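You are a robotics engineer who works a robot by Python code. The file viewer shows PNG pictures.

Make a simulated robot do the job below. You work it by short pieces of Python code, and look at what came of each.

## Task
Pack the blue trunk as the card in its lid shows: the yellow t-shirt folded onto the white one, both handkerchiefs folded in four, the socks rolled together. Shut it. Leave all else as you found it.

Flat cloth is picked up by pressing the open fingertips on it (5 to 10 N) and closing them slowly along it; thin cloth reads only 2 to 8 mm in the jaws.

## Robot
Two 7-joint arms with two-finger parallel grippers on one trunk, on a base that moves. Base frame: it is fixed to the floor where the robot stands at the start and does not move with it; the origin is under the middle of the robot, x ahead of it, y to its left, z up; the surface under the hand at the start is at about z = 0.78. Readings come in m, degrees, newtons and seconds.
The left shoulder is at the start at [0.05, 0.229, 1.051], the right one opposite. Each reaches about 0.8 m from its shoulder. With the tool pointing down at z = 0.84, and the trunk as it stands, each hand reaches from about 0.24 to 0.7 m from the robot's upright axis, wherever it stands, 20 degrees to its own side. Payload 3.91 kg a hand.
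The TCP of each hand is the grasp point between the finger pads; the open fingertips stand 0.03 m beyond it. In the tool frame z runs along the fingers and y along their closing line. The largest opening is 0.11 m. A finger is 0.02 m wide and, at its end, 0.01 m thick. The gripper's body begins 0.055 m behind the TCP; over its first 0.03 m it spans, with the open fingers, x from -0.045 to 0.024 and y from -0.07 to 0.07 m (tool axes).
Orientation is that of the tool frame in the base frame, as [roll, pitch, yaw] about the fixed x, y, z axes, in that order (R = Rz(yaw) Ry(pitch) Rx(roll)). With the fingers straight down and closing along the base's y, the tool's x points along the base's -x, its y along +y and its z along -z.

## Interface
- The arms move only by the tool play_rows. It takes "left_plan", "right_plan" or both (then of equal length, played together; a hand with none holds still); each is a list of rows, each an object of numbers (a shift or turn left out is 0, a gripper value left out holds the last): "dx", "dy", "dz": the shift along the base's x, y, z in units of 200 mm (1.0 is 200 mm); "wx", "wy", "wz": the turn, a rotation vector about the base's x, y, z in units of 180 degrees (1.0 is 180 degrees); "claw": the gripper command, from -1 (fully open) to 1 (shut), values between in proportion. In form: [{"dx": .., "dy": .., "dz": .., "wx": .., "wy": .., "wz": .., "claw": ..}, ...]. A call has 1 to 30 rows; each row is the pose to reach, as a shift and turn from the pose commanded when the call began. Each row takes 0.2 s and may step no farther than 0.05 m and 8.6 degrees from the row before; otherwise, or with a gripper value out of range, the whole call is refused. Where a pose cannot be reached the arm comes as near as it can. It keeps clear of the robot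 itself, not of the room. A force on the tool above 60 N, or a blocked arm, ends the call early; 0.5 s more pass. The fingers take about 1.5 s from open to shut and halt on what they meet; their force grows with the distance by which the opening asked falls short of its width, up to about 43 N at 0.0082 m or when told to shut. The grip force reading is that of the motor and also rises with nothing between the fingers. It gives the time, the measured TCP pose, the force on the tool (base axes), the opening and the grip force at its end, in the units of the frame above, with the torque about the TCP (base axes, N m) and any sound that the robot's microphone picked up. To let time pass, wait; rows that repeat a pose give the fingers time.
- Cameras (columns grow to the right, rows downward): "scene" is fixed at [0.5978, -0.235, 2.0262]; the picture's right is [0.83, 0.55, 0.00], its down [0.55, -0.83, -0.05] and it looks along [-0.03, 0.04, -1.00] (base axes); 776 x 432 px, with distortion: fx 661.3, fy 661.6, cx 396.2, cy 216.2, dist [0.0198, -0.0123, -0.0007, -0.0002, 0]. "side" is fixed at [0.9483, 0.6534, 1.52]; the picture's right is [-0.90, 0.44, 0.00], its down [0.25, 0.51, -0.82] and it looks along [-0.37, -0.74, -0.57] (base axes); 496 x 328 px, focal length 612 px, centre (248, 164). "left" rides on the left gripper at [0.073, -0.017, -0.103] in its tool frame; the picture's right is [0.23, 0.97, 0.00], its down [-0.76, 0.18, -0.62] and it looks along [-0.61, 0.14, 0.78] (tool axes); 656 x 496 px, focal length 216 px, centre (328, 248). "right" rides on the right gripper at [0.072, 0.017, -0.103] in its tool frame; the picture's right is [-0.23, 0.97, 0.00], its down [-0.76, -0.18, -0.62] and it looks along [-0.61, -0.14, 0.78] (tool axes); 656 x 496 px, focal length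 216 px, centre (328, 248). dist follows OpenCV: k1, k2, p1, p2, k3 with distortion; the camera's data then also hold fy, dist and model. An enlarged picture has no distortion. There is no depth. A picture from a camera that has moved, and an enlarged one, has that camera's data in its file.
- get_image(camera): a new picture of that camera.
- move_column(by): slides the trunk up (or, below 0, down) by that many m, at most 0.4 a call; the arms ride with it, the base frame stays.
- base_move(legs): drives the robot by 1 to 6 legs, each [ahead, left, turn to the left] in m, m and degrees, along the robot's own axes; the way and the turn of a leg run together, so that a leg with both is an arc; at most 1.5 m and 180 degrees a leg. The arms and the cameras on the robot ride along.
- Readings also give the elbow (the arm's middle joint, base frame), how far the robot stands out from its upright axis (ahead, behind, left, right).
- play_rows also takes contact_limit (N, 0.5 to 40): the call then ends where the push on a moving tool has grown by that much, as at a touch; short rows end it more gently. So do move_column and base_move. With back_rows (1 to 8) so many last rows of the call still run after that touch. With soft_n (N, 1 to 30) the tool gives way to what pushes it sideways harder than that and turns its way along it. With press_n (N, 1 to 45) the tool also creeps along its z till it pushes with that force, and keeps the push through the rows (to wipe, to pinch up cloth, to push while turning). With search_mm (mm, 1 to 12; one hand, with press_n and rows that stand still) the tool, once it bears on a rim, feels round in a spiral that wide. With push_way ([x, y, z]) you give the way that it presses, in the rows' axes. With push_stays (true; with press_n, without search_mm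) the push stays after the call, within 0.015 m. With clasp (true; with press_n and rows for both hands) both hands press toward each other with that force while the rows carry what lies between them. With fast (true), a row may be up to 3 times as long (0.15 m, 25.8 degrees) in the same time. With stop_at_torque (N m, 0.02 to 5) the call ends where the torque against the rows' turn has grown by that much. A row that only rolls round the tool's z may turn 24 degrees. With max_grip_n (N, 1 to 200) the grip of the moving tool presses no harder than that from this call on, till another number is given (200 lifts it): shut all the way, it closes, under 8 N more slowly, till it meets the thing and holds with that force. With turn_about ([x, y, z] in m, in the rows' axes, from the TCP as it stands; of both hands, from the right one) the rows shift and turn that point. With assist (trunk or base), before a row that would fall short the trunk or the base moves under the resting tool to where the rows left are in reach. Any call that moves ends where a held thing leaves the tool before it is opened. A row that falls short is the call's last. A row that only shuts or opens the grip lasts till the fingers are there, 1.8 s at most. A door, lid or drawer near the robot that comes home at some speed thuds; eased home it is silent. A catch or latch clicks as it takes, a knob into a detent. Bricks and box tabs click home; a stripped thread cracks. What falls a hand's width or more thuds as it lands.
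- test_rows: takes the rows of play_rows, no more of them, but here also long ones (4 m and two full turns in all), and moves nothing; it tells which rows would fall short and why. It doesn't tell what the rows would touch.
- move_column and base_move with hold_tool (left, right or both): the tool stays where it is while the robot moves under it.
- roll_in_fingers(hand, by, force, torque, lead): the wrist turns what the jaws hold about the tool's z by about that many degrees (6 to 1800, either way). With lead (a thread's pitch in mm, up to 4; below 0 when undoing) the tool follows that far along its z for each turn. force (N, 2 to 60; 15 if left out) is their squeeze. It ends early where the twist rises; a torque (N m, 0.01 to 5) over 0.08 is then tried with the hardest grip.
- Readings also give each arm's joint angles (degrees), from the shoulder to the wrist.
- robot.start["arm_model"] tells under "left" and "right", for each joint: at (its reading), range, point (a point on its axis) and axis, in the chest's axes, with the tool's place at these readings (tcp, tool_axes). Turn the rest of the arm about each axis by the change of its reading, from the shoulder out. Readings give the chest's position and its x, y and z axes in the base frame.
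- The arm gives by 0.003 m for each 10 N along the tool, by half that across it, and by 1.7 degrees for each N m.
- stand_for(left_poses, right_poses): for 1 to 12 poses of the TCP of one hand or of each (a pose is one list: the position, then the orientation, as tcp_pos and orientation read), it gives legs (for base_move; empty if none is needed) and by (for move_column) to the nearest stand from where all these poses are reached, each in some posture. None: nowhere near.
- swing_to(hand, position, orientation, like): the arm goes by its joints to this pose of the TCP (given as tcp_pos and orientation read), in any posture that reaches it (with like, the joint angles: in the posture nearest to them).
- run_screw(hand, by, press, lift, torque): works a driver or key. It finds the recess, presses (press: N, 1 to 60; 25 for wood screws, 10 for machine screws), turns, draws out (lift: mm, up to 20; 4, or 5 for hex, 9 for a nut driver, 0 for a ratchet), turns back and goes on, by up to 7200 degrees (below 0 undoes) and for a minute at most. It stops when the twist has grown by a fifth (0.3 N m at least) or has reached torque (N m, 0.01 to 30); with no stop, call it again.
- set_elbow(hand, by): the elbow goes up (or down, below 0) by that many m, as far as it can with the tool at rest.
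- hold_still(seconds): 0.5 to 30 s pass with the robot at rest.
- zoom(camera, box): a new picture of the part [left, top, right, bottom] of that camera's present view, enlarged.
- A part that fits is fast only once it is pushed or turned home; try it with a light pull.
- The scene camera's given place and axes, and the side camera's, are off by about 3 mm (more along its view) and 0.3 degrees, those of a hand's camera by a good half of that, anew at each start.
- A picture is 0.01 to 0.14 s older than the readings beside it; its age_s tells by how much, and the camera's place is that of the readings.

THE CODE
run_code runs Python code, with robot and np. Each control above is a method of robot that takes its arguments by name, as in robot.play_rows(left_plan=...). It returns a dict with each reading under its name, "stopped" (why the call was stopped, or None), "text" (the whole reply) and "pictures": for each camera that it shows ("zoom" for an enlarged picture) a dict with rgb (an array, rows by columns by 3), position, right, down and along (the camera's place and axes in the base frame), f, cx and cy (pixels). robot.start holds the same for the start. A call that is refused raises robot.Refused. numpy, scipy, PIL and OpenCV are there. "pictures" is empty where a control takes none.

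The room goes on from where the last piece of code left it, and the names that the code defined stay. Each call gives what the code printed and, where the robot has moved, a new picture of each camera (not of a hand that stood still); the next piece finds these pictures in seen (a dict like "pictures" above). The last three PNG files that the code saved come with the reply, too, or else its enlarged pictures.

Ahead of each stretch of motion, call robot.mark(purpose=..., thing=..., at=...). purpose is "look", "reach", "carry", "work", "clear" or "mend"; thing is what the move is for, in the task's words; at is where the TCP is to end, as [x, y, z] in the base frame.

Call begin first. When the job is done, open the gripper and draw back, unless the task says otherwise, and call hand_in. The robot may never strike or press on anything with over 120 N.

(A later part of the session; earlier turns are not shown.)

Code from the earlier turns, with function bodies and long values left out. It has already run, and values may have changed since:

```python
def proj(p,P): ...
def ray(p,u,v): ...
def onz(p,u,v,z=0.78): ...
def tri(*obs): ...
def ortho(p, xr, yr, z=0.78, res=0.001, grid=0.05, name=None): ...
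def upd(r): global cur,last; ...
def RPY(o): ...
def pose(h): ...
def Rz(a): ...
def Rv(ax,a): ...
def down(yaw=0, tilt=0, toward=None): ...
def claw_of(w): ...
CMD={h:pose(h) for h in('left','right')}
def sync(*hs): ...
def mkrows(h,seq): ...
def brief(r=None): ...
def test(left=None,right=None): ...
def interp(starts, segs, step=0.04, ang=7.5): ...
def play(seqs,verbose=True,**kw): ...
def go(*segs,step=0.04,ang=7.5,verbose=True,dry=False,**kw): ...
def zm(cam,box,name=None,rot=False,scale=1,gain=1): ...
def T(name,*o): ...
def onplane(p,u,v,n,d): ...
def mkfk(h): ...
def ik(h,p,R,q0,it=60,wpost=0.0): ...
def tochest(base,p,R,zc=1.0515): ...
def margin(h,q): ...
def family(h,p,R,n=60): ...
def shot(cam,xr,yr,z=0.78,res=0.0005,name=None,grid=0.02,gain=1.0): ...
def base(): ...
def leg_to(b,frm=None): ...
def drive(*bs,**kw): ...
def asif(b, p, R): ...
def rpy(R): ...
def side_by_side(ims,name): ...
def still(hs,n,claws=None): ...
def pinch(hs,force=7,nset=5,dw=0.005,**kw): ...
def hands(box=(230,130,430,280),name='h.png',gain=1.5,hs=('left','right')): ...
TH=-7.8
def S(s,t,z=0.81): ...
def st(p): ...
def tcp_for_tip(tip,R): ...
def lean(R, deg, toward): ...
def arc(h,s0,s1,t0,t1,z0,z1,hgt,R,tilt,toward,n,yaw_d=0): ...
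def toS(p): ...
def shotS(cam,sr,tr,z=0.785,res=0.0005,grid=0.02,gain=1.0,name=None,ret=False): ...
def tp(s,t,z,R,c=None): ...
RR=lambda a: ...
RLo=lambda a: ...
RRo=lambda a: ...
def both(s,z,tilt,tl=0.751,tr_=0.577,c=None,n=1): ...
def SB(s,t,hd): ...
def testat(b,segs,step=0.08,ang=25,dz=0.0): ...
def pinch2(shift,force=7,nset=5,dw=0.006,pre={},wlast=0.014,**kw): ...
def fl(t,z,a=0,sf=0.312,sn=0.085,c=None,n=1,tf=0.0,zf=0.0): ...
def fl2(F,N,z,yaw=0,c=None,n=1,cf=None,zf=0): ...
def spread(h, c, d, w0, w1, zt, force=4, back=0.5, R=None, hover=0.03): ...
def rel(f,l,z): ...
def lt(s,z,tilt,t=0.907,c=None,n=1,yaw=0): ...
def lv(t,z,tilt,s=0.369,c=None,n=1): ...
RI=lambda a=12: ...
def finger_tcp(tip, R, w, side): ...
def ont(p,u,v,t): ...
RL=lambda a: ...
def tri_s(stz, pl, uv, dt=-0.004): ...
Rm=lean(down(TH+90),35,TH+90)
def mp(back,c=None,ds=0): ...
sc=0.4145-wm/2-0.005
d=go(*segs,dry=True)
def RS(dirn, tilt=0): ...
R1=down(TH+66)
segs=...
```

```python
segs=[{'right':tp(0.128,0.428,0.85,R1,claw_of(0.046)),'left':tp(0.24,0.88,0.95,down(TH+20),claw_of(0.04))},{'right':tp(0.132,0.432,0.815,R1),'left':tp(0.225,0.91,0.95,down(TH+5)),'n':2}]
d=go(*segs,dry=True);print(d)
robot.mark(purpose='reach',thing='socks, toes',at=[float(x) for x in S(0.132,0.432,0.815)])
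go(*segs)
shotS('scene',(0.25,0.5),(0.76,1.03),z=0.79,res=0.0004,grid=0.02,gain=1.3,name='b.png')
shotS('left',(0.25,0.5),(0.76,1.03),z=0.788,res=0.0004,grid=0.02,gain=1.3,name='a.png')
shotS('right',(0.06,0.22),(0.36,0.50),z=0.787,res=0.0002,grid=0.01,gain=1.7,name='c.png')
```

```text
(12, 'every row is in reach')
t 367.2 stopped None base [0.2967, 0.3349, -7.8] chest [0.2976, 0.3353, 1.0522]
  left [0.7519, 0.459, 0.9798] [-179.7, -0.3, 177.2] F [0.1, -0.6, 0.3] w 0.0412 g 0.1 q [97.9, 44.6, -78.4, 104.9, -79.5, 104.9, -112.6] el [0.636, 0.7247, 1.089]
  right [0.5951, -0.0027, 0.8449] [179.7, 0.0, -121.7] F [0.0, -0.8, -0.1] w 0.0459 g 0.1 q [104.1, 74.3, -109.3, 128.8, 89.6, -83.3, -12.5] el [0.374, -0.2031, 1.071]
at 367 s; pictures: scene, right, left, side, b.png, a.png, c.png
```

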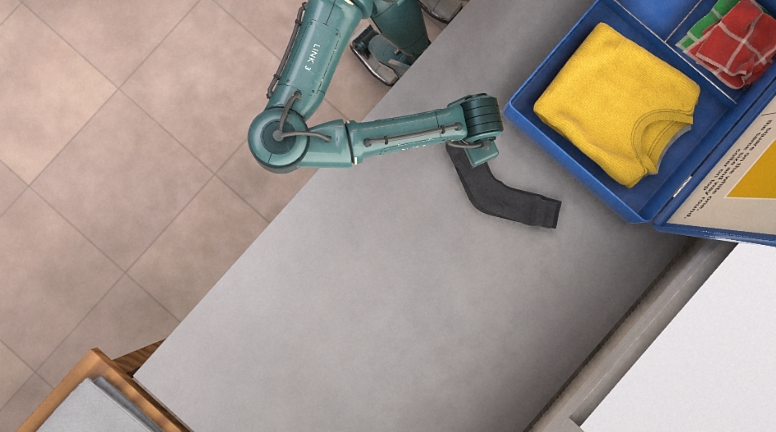

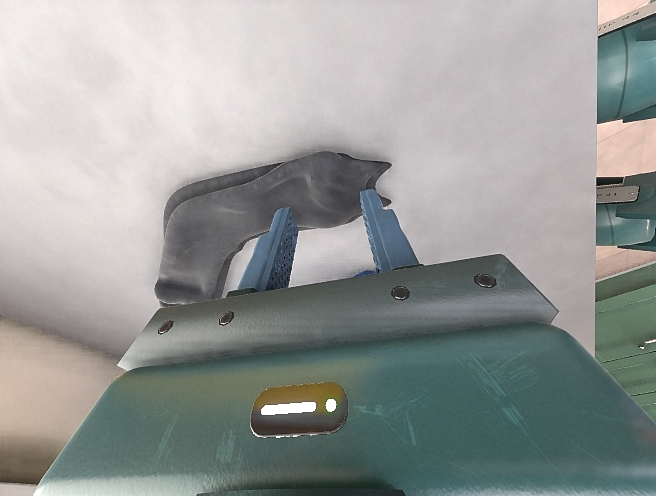

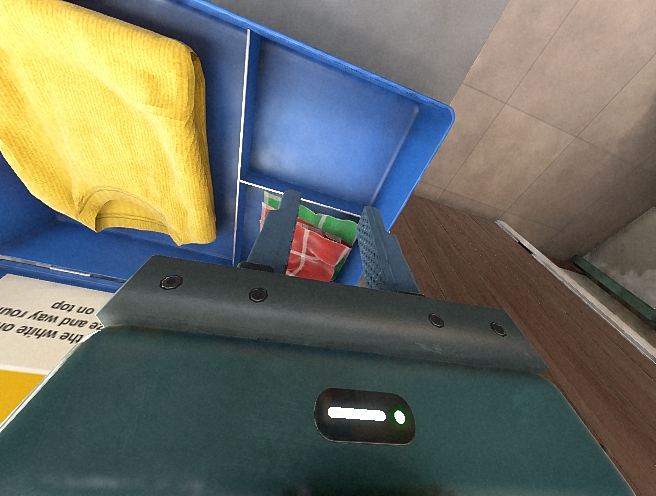

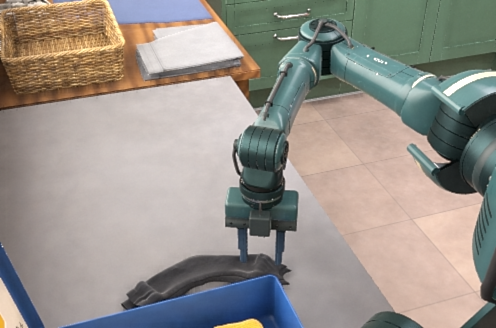

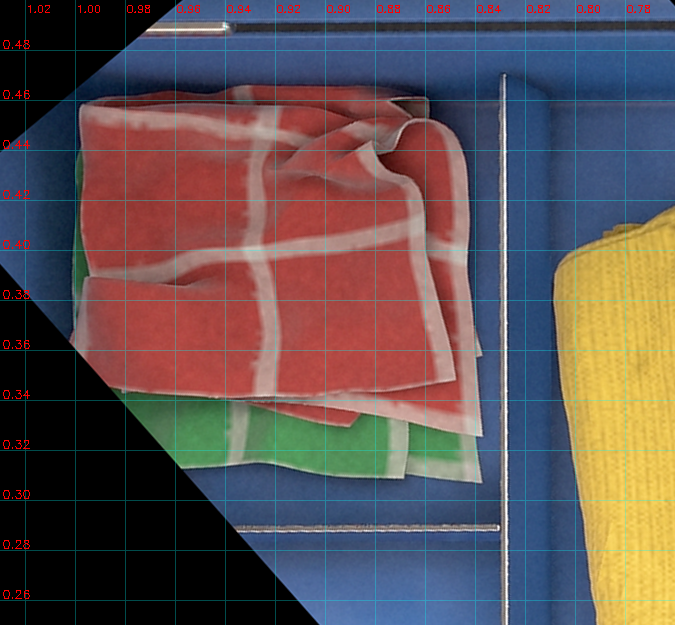

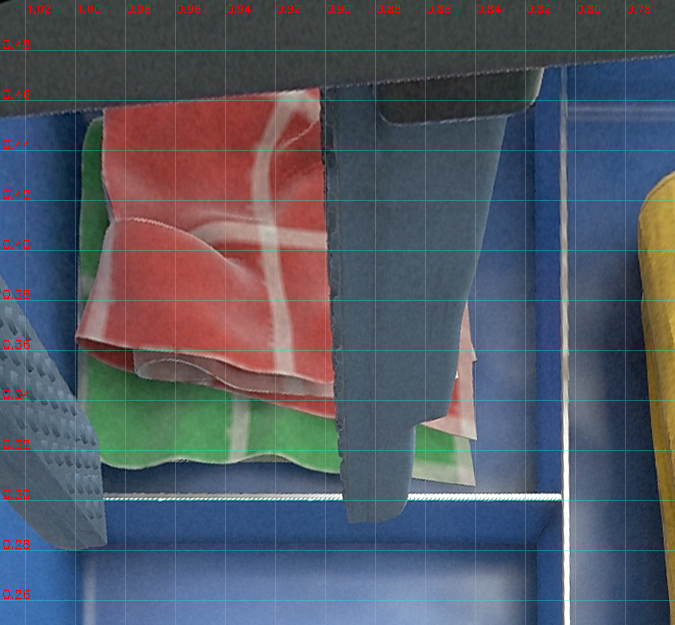

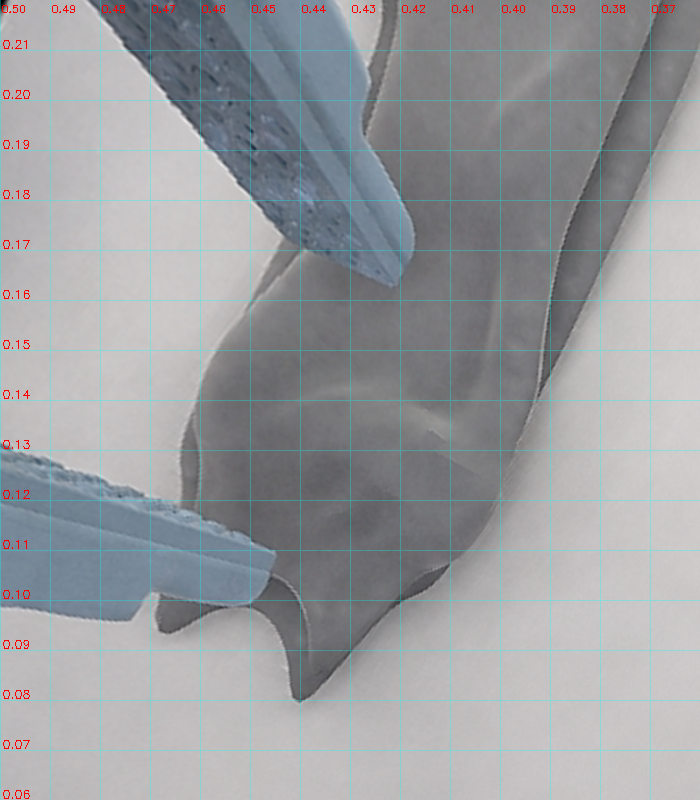

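```python
go({'right':tp(0.134,0.431,0.794,R1),'n':2},verbose=False)
robot.mark(purpose='work',thing='socks, toes',at=[float(x) for x in S(0.134,0.431,0.815)])
r=pinch2({'right':[0,0,0]},force=9)
shotS('right',(0.06,0.26),(0.34,0.50),z=0.787,res=0.00025,grid=0.01,gain=1.7,name='c.png')
zm('side',(110,200,320,320),'a.png',scale=2,gain=1.4)
zm('right',(230,130,430,280),'b.png',gain=1.6)
```

```text
t 377.3 stopped None base [0.2967, 0.3349, -7.8] chest [0.2973, 0.3356, 1.0523]
  left [0.7518, 0.4591, 0.98] [-179.7, -0.3, 177.3] F [0.3, -0.5, 0.1] w 0.0412 g 0.1 q [97.9, 44.6, -78.4, 104.8, -79.5, 104.9, -112.5] el [0.637, 0.724, 1.0889]
  right [0.5975, -0.0035, 0.8155] [-179.3, 0.0, -121.8] F [0.2, -1.7, 9.0] w 0.0064 g 17.7 q [99.6, 73.6, -110.8, 128.1, 84.3, -79.1, -11.6] el [0.3792, -0.2019, 1.0631]
at 377 s; pictures: scene, right, side, c.png, a.png, b.png
```

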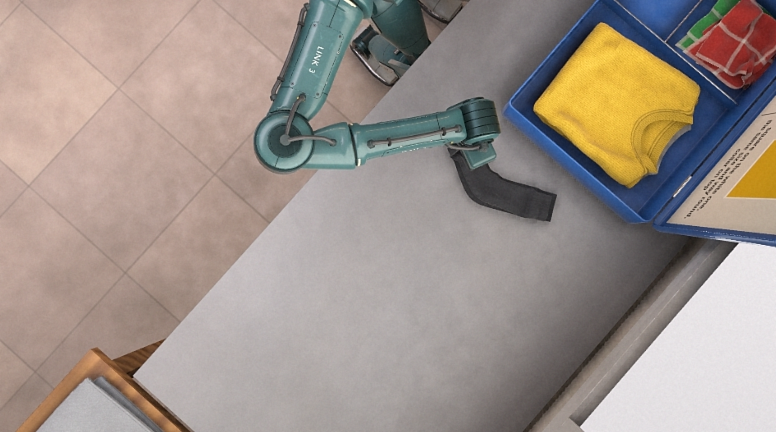

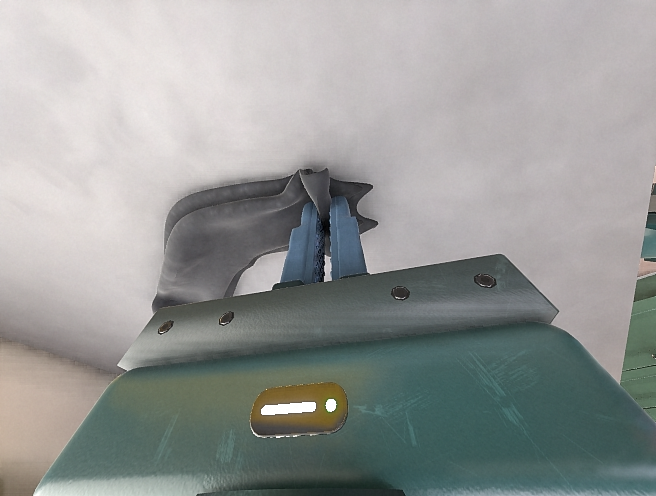

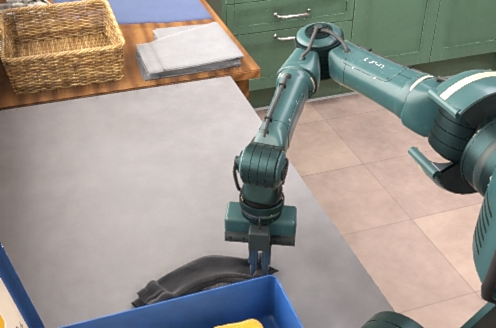

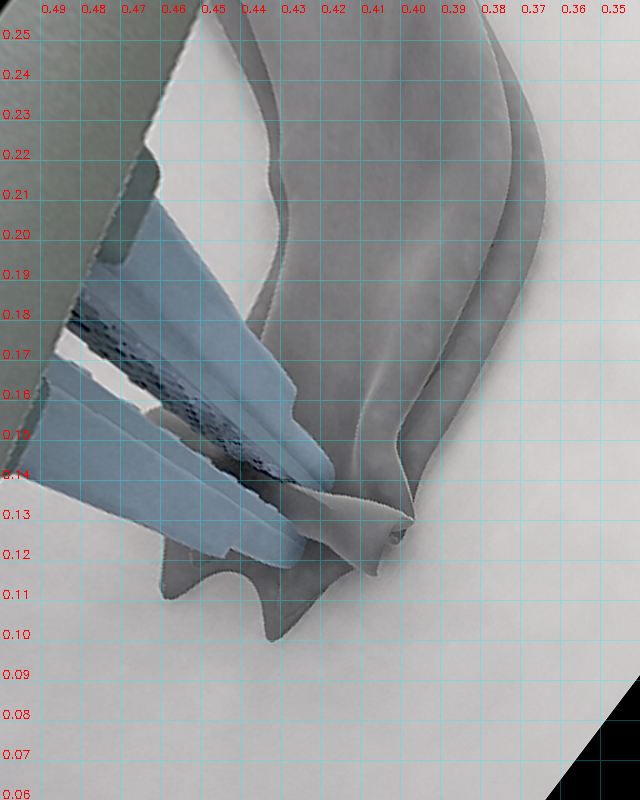

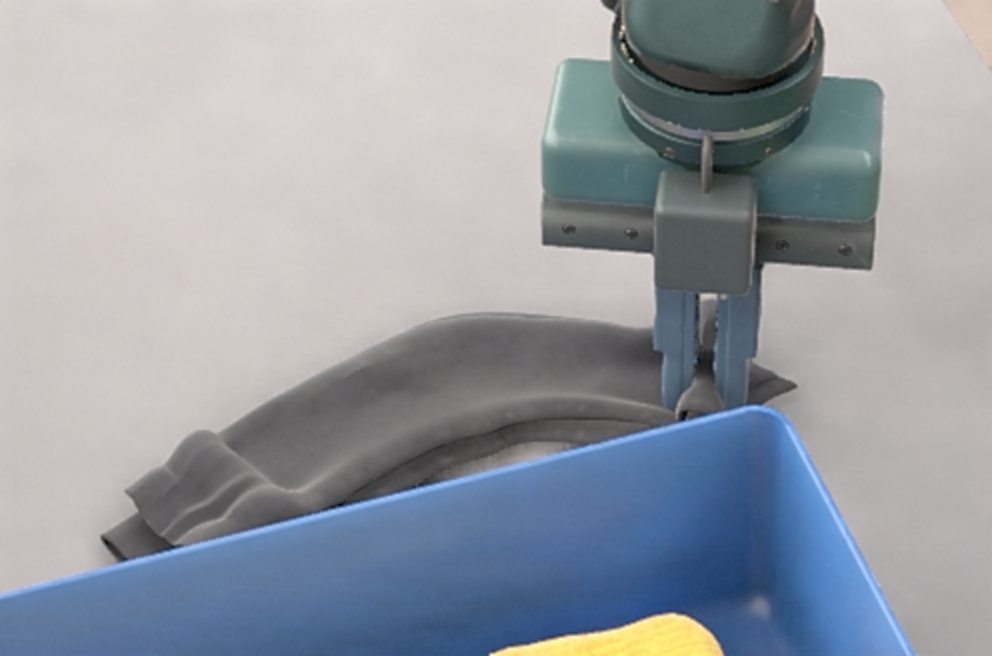

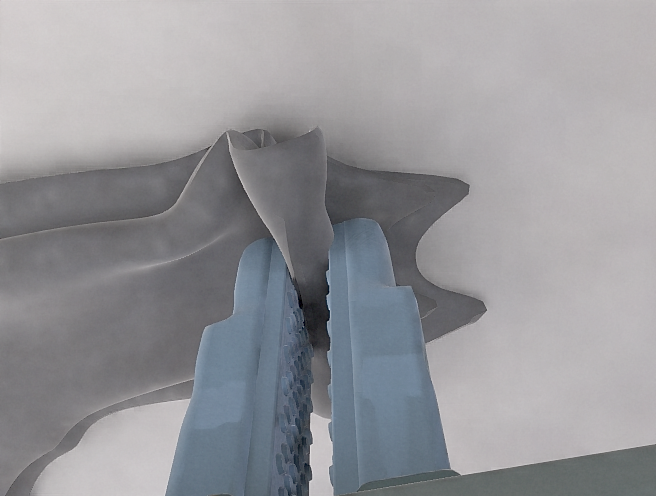

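```python
p,Q=CMD['right']
segs=[{'right':(pose('right')[0]+[0,0,0.003],R1,1.0)},{'right':(pose('right')[0]+[0,0,0.003],R1,1.0),'n':4},
      {'right':tp(0.150,0.425,0.86,R1),'n':3},{'right':tp(0.175,0.405,0.96,down(TH+80)),'n':4},{'right':tp(0.135,0.335,1.025,RS(219))}]
d=go(*segs,dry=True);print(d)
robot.mark(purpose='work',thing='socks, lay over',at=[float(x) for x in S(0.135,0.335,1.055)])
go(*segs)
zm('side',(160,60,380,280),'a.png',scale=2,gain=1.3)
zm('right',(200,90,460,290),'b.png',gain=1.6)
```

```text
(19, 'every row is in reach')
t 381.6 stopped None base [0.2967, 0.3349, -7.8] chest [0.2975, 0.3352, 1.0533]
  left [0.7521, 0.4589, 0.9798] [-179.8, -0.3, 177.3] F [0.5, -0.2, 0.0] w 0.0412 g 0.0 q [97.9, 44.6, -78.4, 104.9, -79.6, 104.8, -112.5] el [0.636, 0.7253, 1.089]
  right [0.5838, -0.1003, 1.0534] [179.5, 0.0, -59.0] F [-0.2, -0.9, -0.2] w 0.0062 g 16.5 q [137.9, 77.6, -107.1, 109.1, 110.1, -115.0, -94.6] el [0.3351, -0.2031, 1.1119]
at 382 s; pictures: scene, right, side, a.png, b.png
```

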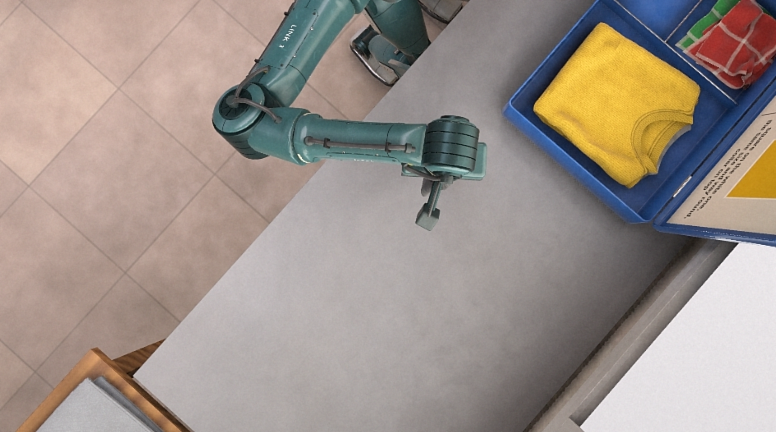

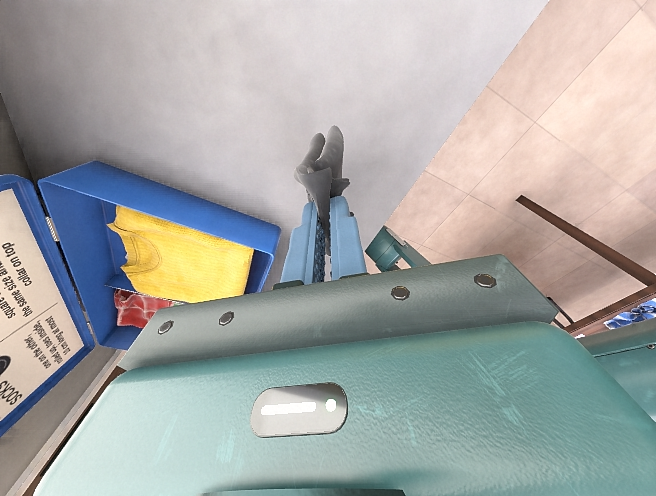

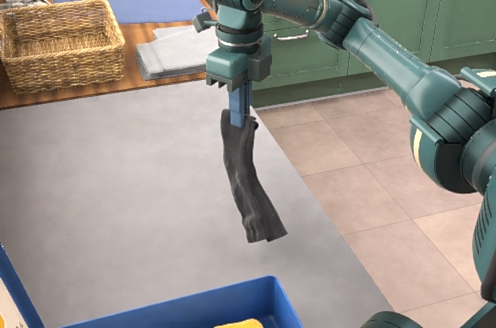

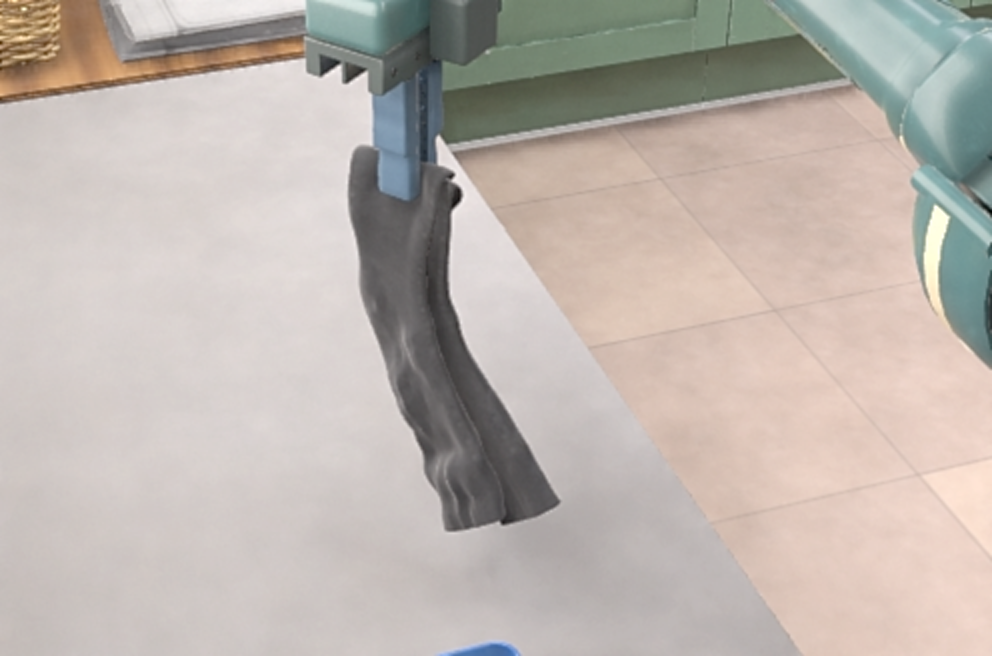

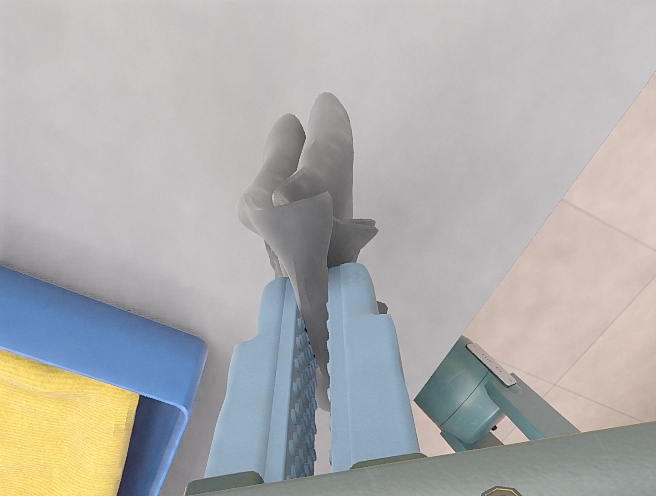

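```python
az=32;e=np.array([np.cos(np.radians(az)),np.sin(np.radians(az))]);P0=np.array([0.385,0.36])-0.235*e
def ly(d,z,tilt=0,n=1): 
    q=P0+d*e;return {'right':tp(q[0],q[1],z,RS(az+180,tilt),1.0),'n':n}
segs=[ly(-0.01,1.0),ly(0.03,0.967),ly(0.085,0.927),ly(0.145,0.877),ly(0.20,0.832),ly(0.235,0.808)]
d=go(*segs,dry=True);print(d)
if 'every row' in d[1]:
    go(*segs,step=0.025)
    shotS('scene',(0.08,0.46),(0.22,0.50),z=0.782,res=0.0004,grid=0.02,gain=1.8,name='c.png')
    zm('side',(40,150,280,310),'a.png',scale=2,gain=1.3)
    zm('right',(230,90,560,290),'b.png',gain=1.6,scale=1.3)
```

```text
(13, 'every row is in reach')
t 388.5 stopped None base [0.2967, 0.3349, -7.8] chest [0.2975, 0.3353, 1.0533]
  left [0.7521, 0.4589, 0.9797] [-179.8, -0.3, 177.3] F [0.3, -0.3, -0.2] w 0.0412 g 0.1 q [97.9, 44.6, -78.4, 104.9, -79.6, 104.8, -112.5] el [0.636, 0.7253, 1.089]
  right [0.8345, -0.1087, 0.8362] [179.4, 0.1, -66.0] F [-2.0, 1.3, -1.7] w 0.0062 g 16.5 q [97.3, 38.7, -112.5, 53.7, 105.3, -79.8, -109.6] el [0.54, -0.1109, 1.0781]
at 388 s; pictures: scene, right, side, c.png, a.png, b.png
```

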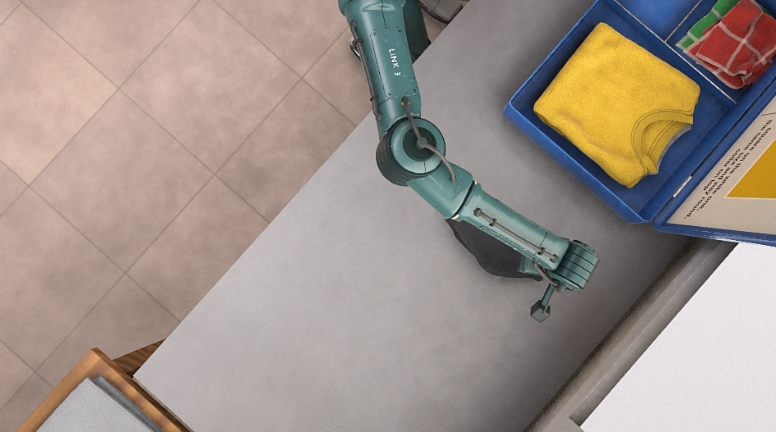

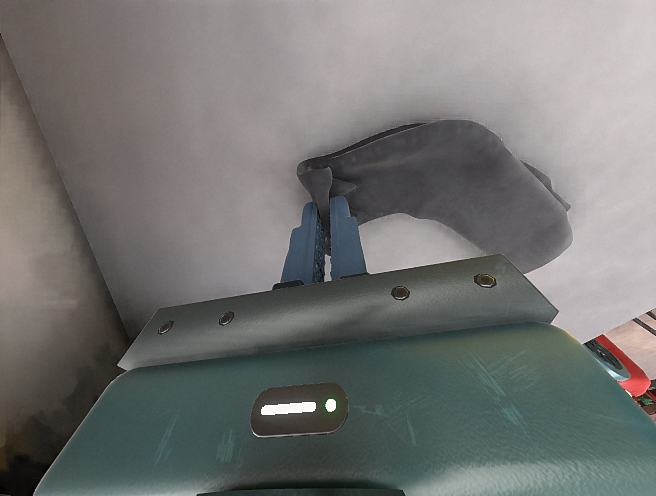

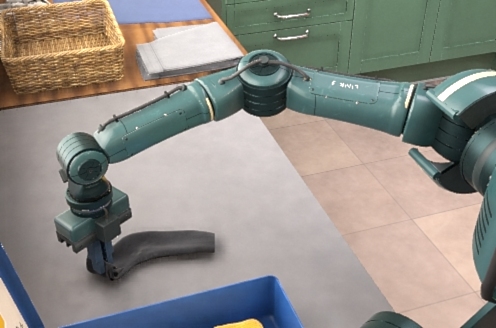

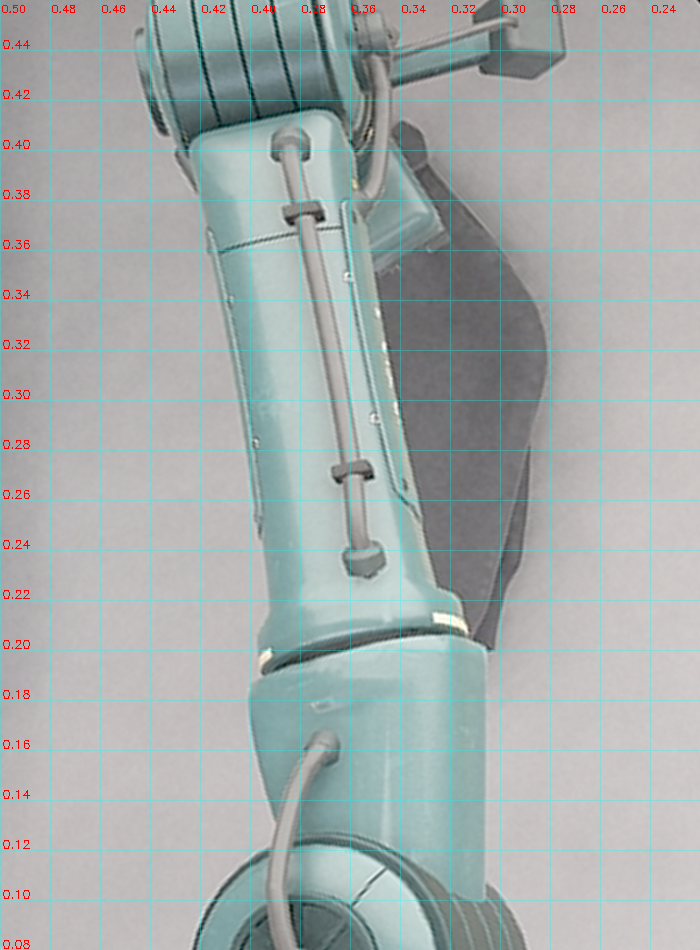

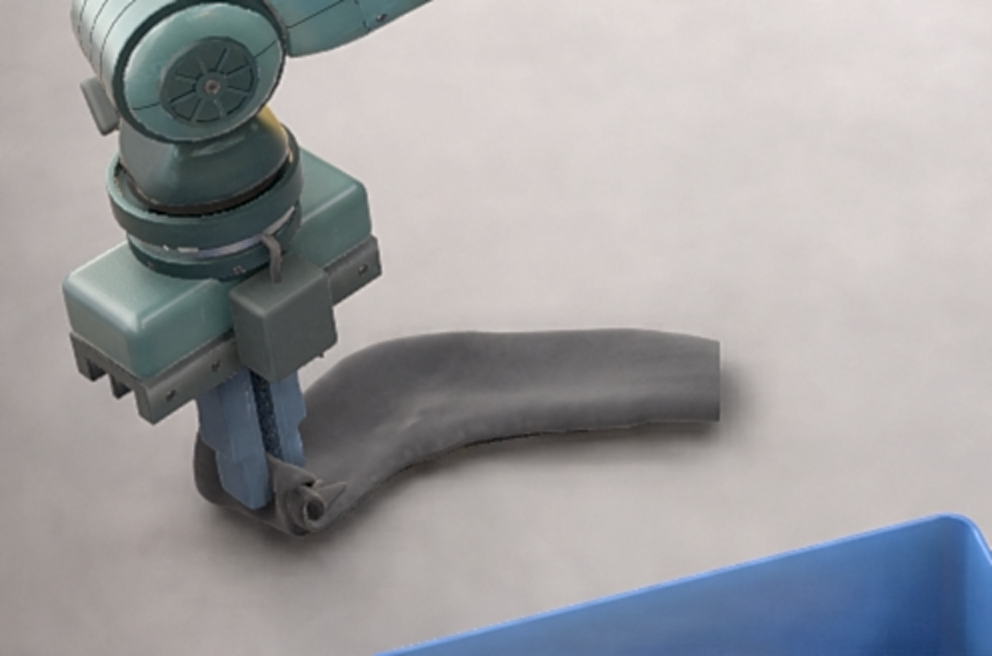

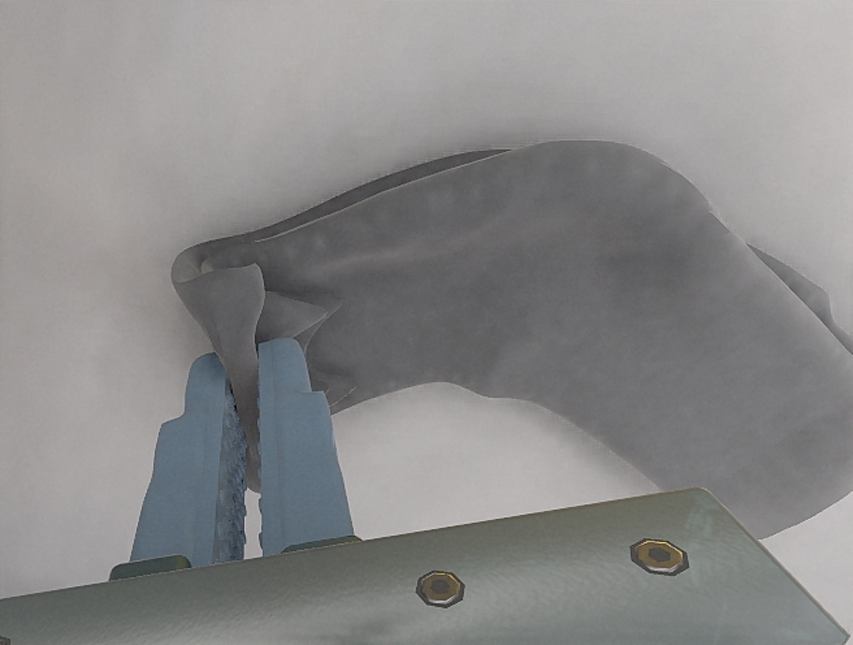

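```python
G0=np.array([0.385,0.36])
def rl(d,z,tilt,c=None,n=1,G=None,dirn=212):
    G=G0 if G is None else G
    q=G+d*np.array([np.cos(np.radians(dirn)),np.sin(np.radians(dirn))]);return {'right':tp(q[0],q[1],z,RS(dirn,tilt),c),'n':n}
segs=[rl(0.012,0.822,12,1.0,2),rl(0.030,0.826,26,n=2),rl(0.048,0.817,40,n=2),rl(0.062,0.804,50,n=2)]
d=go(*segs,dry=True);print(d)
if 'every row' in d[1]:
    robot.mark(purpose='work',thing='socks, roll from the toes',at=[float(x) for x in segs[-1]['right'][0]])
    go(*segs)
    zm('side',(60,170,260,305),'a.png',scale=2,gain=1.3)
    zm('right',(220,110,480,290),'b.png',gain=1.6,scale=1.3)
```

```text
(8, 'every row is in reach')
t 390.5 stopped None base [0.2967, 0.3349, -7.8] chest [0.2975, 0.3353, 1.0534]
  left [0.7521, 0.4589, 0.9798] [-179.8, -0.3, 177.3] F [0.0, 0.1, 0.1] w 0.0412 g 0.1 q [97.8, 44.6, -78.5, 104.9, -79.6, 104.8, -112.5] el [0.636, 0.7253, 1.089]
  right [0.7569, -0.1447, 0.8223] [-130.5, 0.0, -66.0] F [0.0, -0.8, 0.1] w 0.0062 g 16.0 q [85.8, 80.8, -104.8, 93.3, 121.2, -27.2, -132.7] el [0.341, -0.208, 1.0429]
at 391 s; pictures: scene, right, side, a.png, b.png
```

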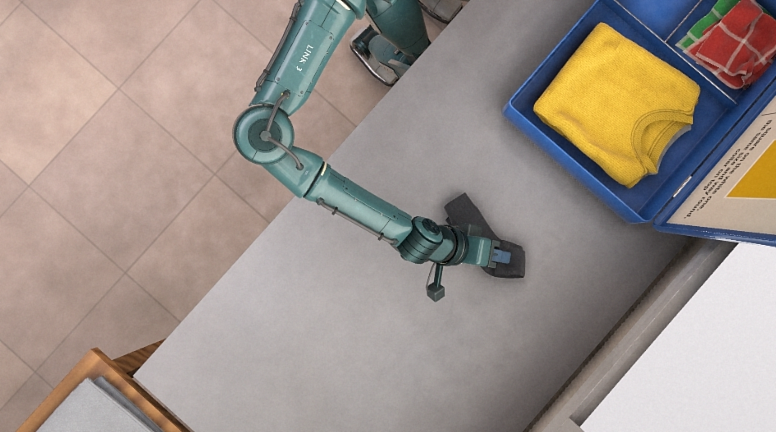

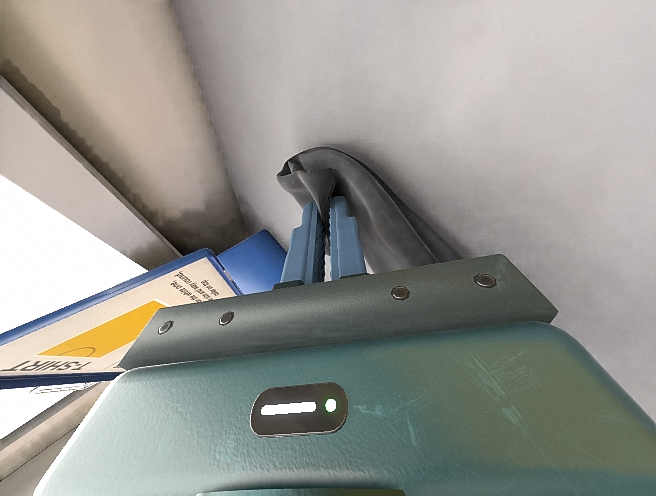

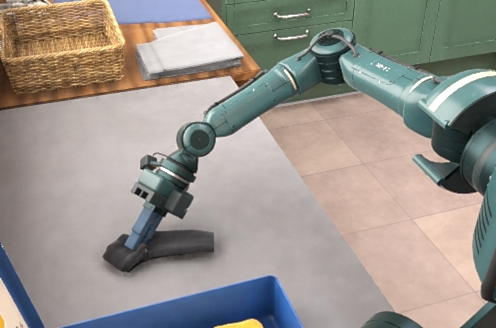

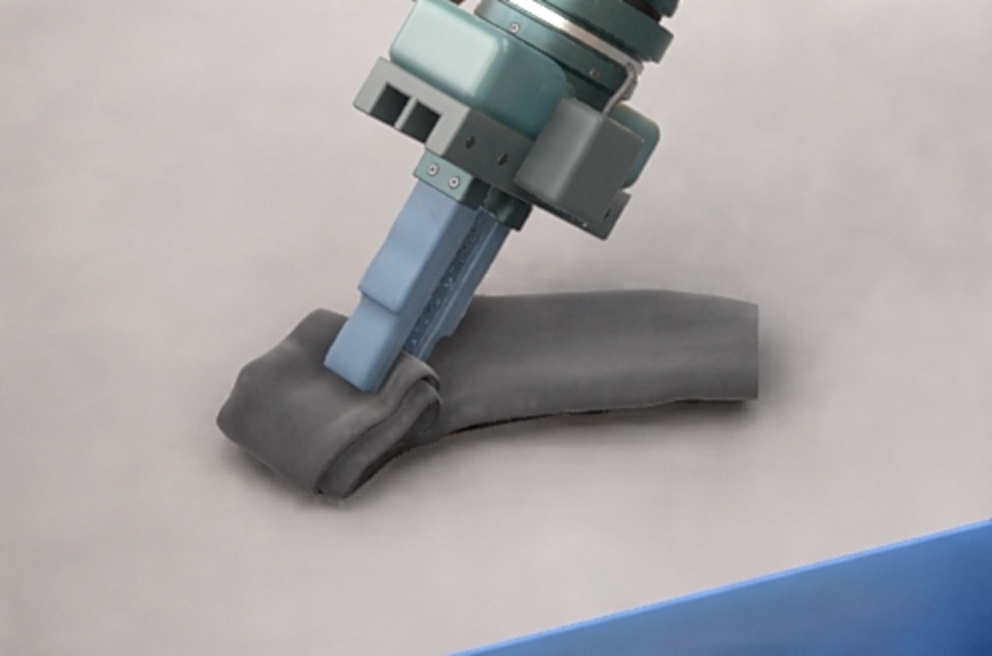

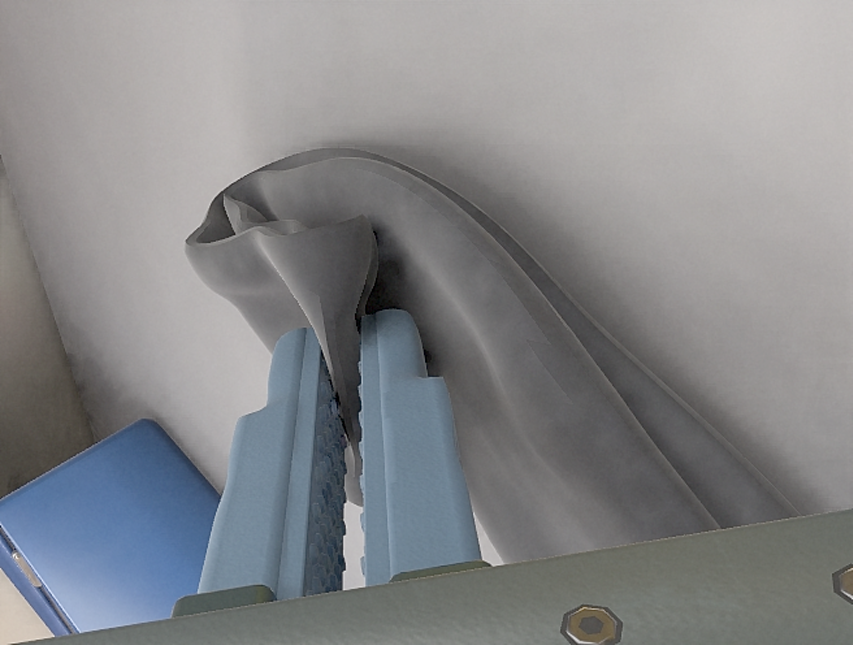

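```python
segs=[rl(0.064,0.802,50,claw_of(0.018),4),rl(0.090,0.822,50,n=3),rl(0.085,0.85,35,claw_of(0.04),2),rl(0.05,0.85,0,claw_of(0.05))]
d=go(*segs,dry=True);print(d)
if 'every row' in d[1]:
    robot.mark(purpose='reach',thing='socks, back of the roll',at=[float(x) for x in segs[-1]['right'][0]])
    go(*segs)
    ps=zm('side',(70,195,230,300),'a.png',scale=2,gain=1.3)
    pr=zm('right',(230,90,490,280),'b.png',gain=1.6,scale=1.3)
    shotS('right',(0.16,0.42),(0.24,0.42),z=0.787,res=0.0003,grid=0.01,gain=1.7,name='c.png')
```

```text
(14, 'every row is in reach')
t 394.0 stopped None base [0.2967, 0.3349, -7.8] chest [0.2975, 0.3352, 1.0542]
  left [0.7521, 0.4588, 0.9798] [-179.8, -0.3, 177.3] F [0.4, 0.0, 0.3] w 0.0412 g 0.1 q [97.7, 44.6, -78.5, 104.9, -79.7, 104.7, -112.5] el [0.6361, 0.7249, 1.0899]
  right [0.7891, -0.1309, 0.8793] [179.4, 0.1, -65.7] F [0.3, -1.2, -0.3] w 0.0504 g 0.0 q [101.8, 50.1, -107.7, 67.5, 100.2, -85.6, -106.5] el [0.492, -0.1511, 1.0921]
at 394 s; pictures: scene, right, side, a.png, b.png, c.png
```

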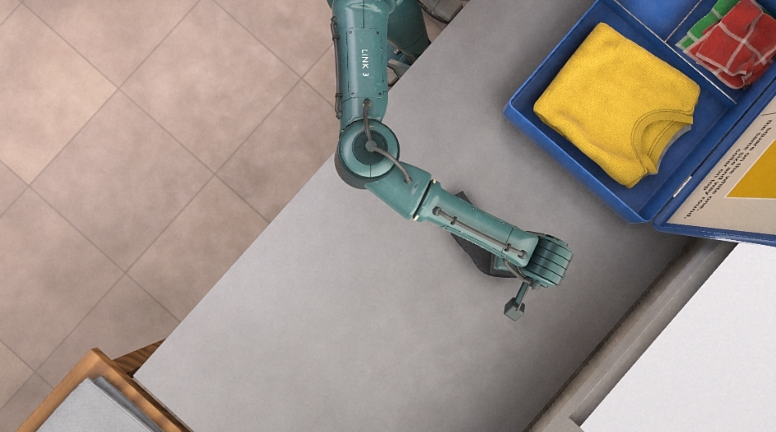

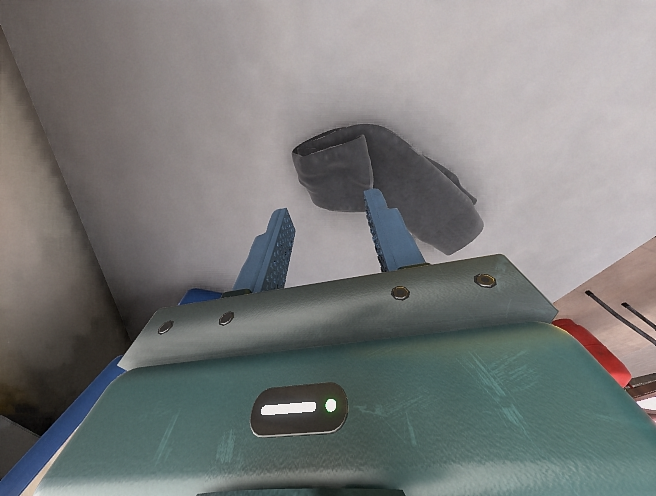

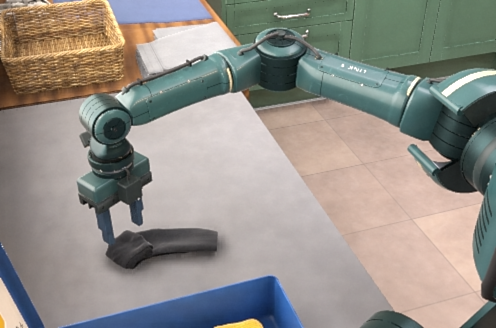

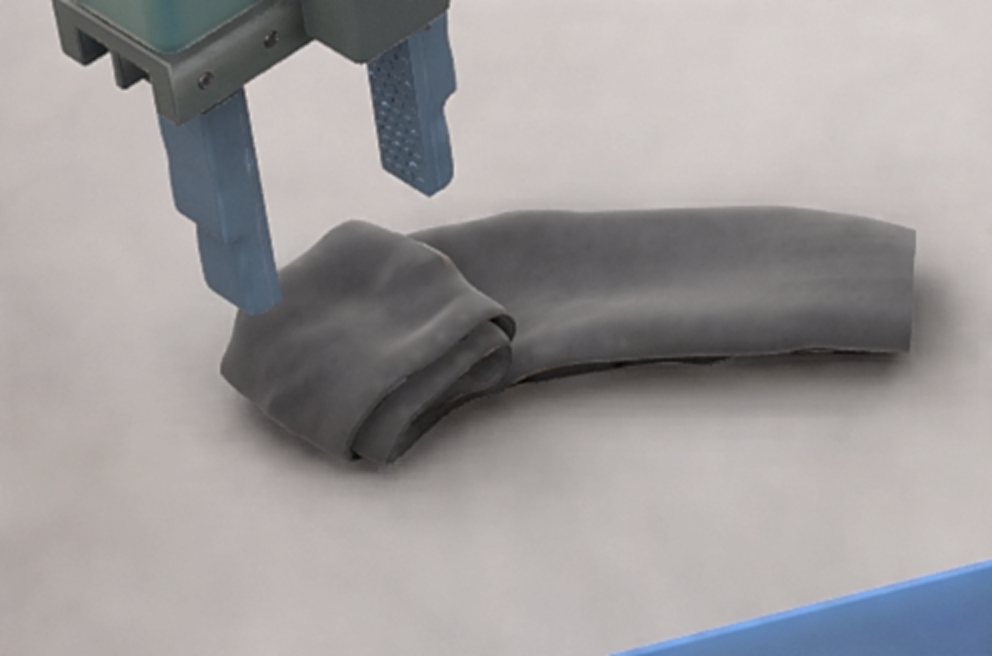

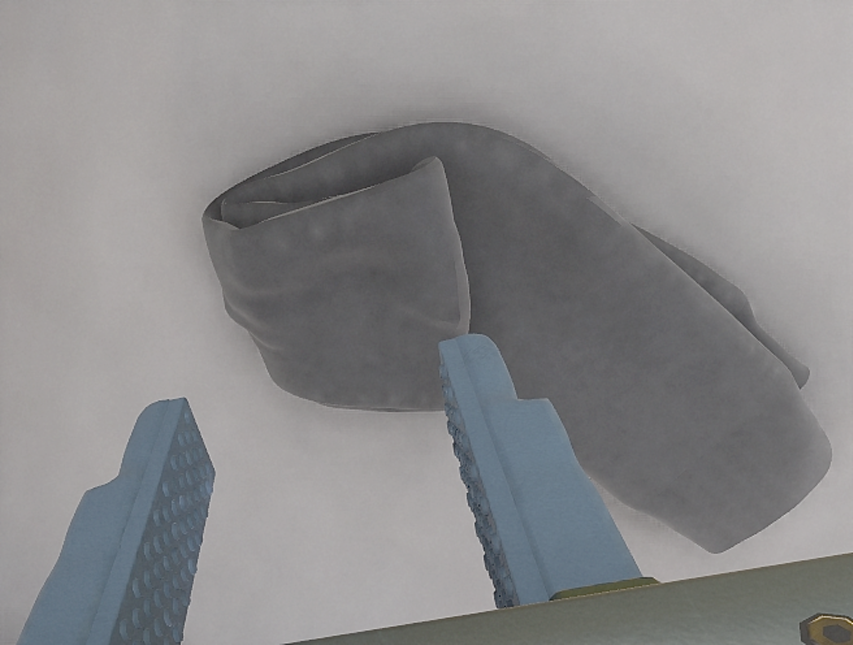

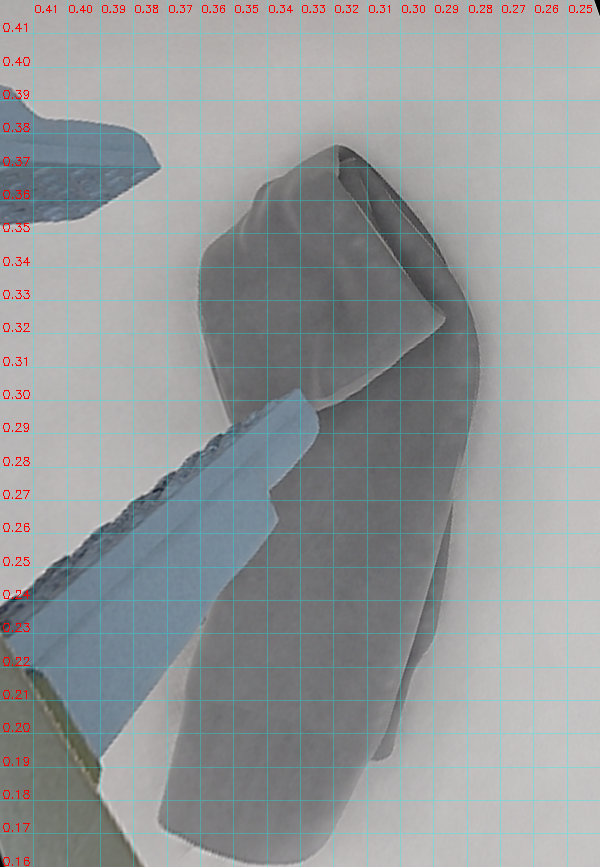

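```python
def T(a,b):
    X,e=tri((ps,a[0]/2,a[1]/2),(pr,b[0]/1.3,b[1]/1.3));return np.r_[st(X),X[2]].round(4),round(e[0],4)
for nm,a,b in [('frontR',(355,220),(437,158)),('rearR',(222,368),(205,217)),('rearR2',(236,315),(238,228)),('rearL',(352,455),(280,388)),('cuffR',(915,230),(828,468)),('cuffL',(910,350),(715,552)),('frontmid',(455,265),(466,325))]:
    print(nm,T(a,b))
for nm,a in [('frontL',(513,322)),('rearLlow',(390,463))]:
    for z in(0.787,0.80,0.81): print(nm,z,st(onz(ps,a[0]/2,a[1]/2,z)))
print(toS(pr)['position'])
```

```text
frontR (array([0.3322, 0.2831, 0.8151]), 0.0015)
rearR (array([0.3764, 0.3152, 0.7991]), 0.001)
rearR2 (array([0.3691, 0.3109, 0.8133]), 0.002)
rearL (array([0.3464, 0.3556, 0.7947]), 0.0022)
cuffR (array([0.1801, 0.3238, 0.8031]), 0.0007)
cuffL (array([0.1914, 0.365 , 0.7993]), 0.0039)
frontmid (array([0.3099, 0.3138, 0.8173]), 0.0007)
frontL 0.787 [0.2958 0.3085]
frontL 0.8 [0.2976 0.323 ]
frontL 0.81 [0.2989 0.3343]
rearLlow 0.787 [0.3388 0.354 ]
rearLlow 0.8 [0.3398 0.3678]
rearLlow 0.81 [0.3405 0.3784]
[0.3663 0.2611 0.9823]
at 394 s; pictures: none, as the robot has not moved
```

```python
Gr=np.array([0.360,0.338]);D2=217
w=0.040
segs=[rl(0.012,0.825,-10,claw_of(0.042),2,G=Gr,dirn=D2),rl(0.014,0.7905,-10,claw_of(w),3,G=Gr,dirn=D2)]
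d=go(*segs,dry=True);print(d)
go(*segs)
zm('right',(230,110,450,280),'a.png',gain=1.6,scale=1.2)
robot.mark(purpose='work',thing='socks, second turn',at=[float(x) for x in rl(0.027,0.793,-10,G=Gr,dirn=D2)['right'][0]])
go(rl(0.0265,0.7935,-10,claw_of(0.016),6,G=Gr,dirn=D2),rl(0.028,0.7945,-10,1.0,2,G=Gr,dirn=D2),rl(0.028,0.7945,-10,1.0,3,G=Gr,dirn=D2))
zm('right',(230,110,450,280),'b.png',gain=1.6,scale=1.2)
ps=zm('side',(70,195,230,300),'c.png',scale=2,gain=1.3)
```

```text
(5, 'every row is in reach')
t 395.5 stopped None base [0.2967, 0.3349, -7.8] chest [0.2974, 0.3353, 1.0542]
  left [0.752, 0.459, 0.9799] [-179.8, -0.3, 177.3] F [0.4, -0.4, 0.0] w 0.0412 g 0.1 q [97.7, 44.6, -78.5, 104.9, -79.7, 104.7, -112.5] el [0.6361, 0.7249, 1.0899]
  right [0.7995, -0.1319, 0.8197] [169.4, 0.2, -60.6] F [0.1, -0.9, 1.6] w 0.0417 g 0.7 q [93.7, 40.4, -109.3, 54.3, 98.0, -87.8, -114.7] el [0.5351, -0.118, 1.064]
t 403.1 stopped None base [0.2967, 0.3349, -7.8] chest [0.2974, 0.3352, 1.0542]
  left [0.752, 0.4589, 0.9798] [-179.8, -0.3, 177.3] F [0.4, -0.4, -0.1] w 0.0412 g 0.0 q [97.7, 44.6, -78.5, 104.9, -79.7, 104.7, -112.5] el [0.6361, 0.7249, 1.0899]
  right [0.7879, -0.1391, 0.8232] [169.3, 0.1, -60.6] F [0.3, -0.6, 1.0] w 0.0081 g 6.4 q [94.7, 43.3, -109.3, 58.0, 97.3, -88.1, -113.9] el [0.5241, -0.128, 1.0669]
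at 403 s; pictures: scene, right, side, a.png, b.png, c.png
```

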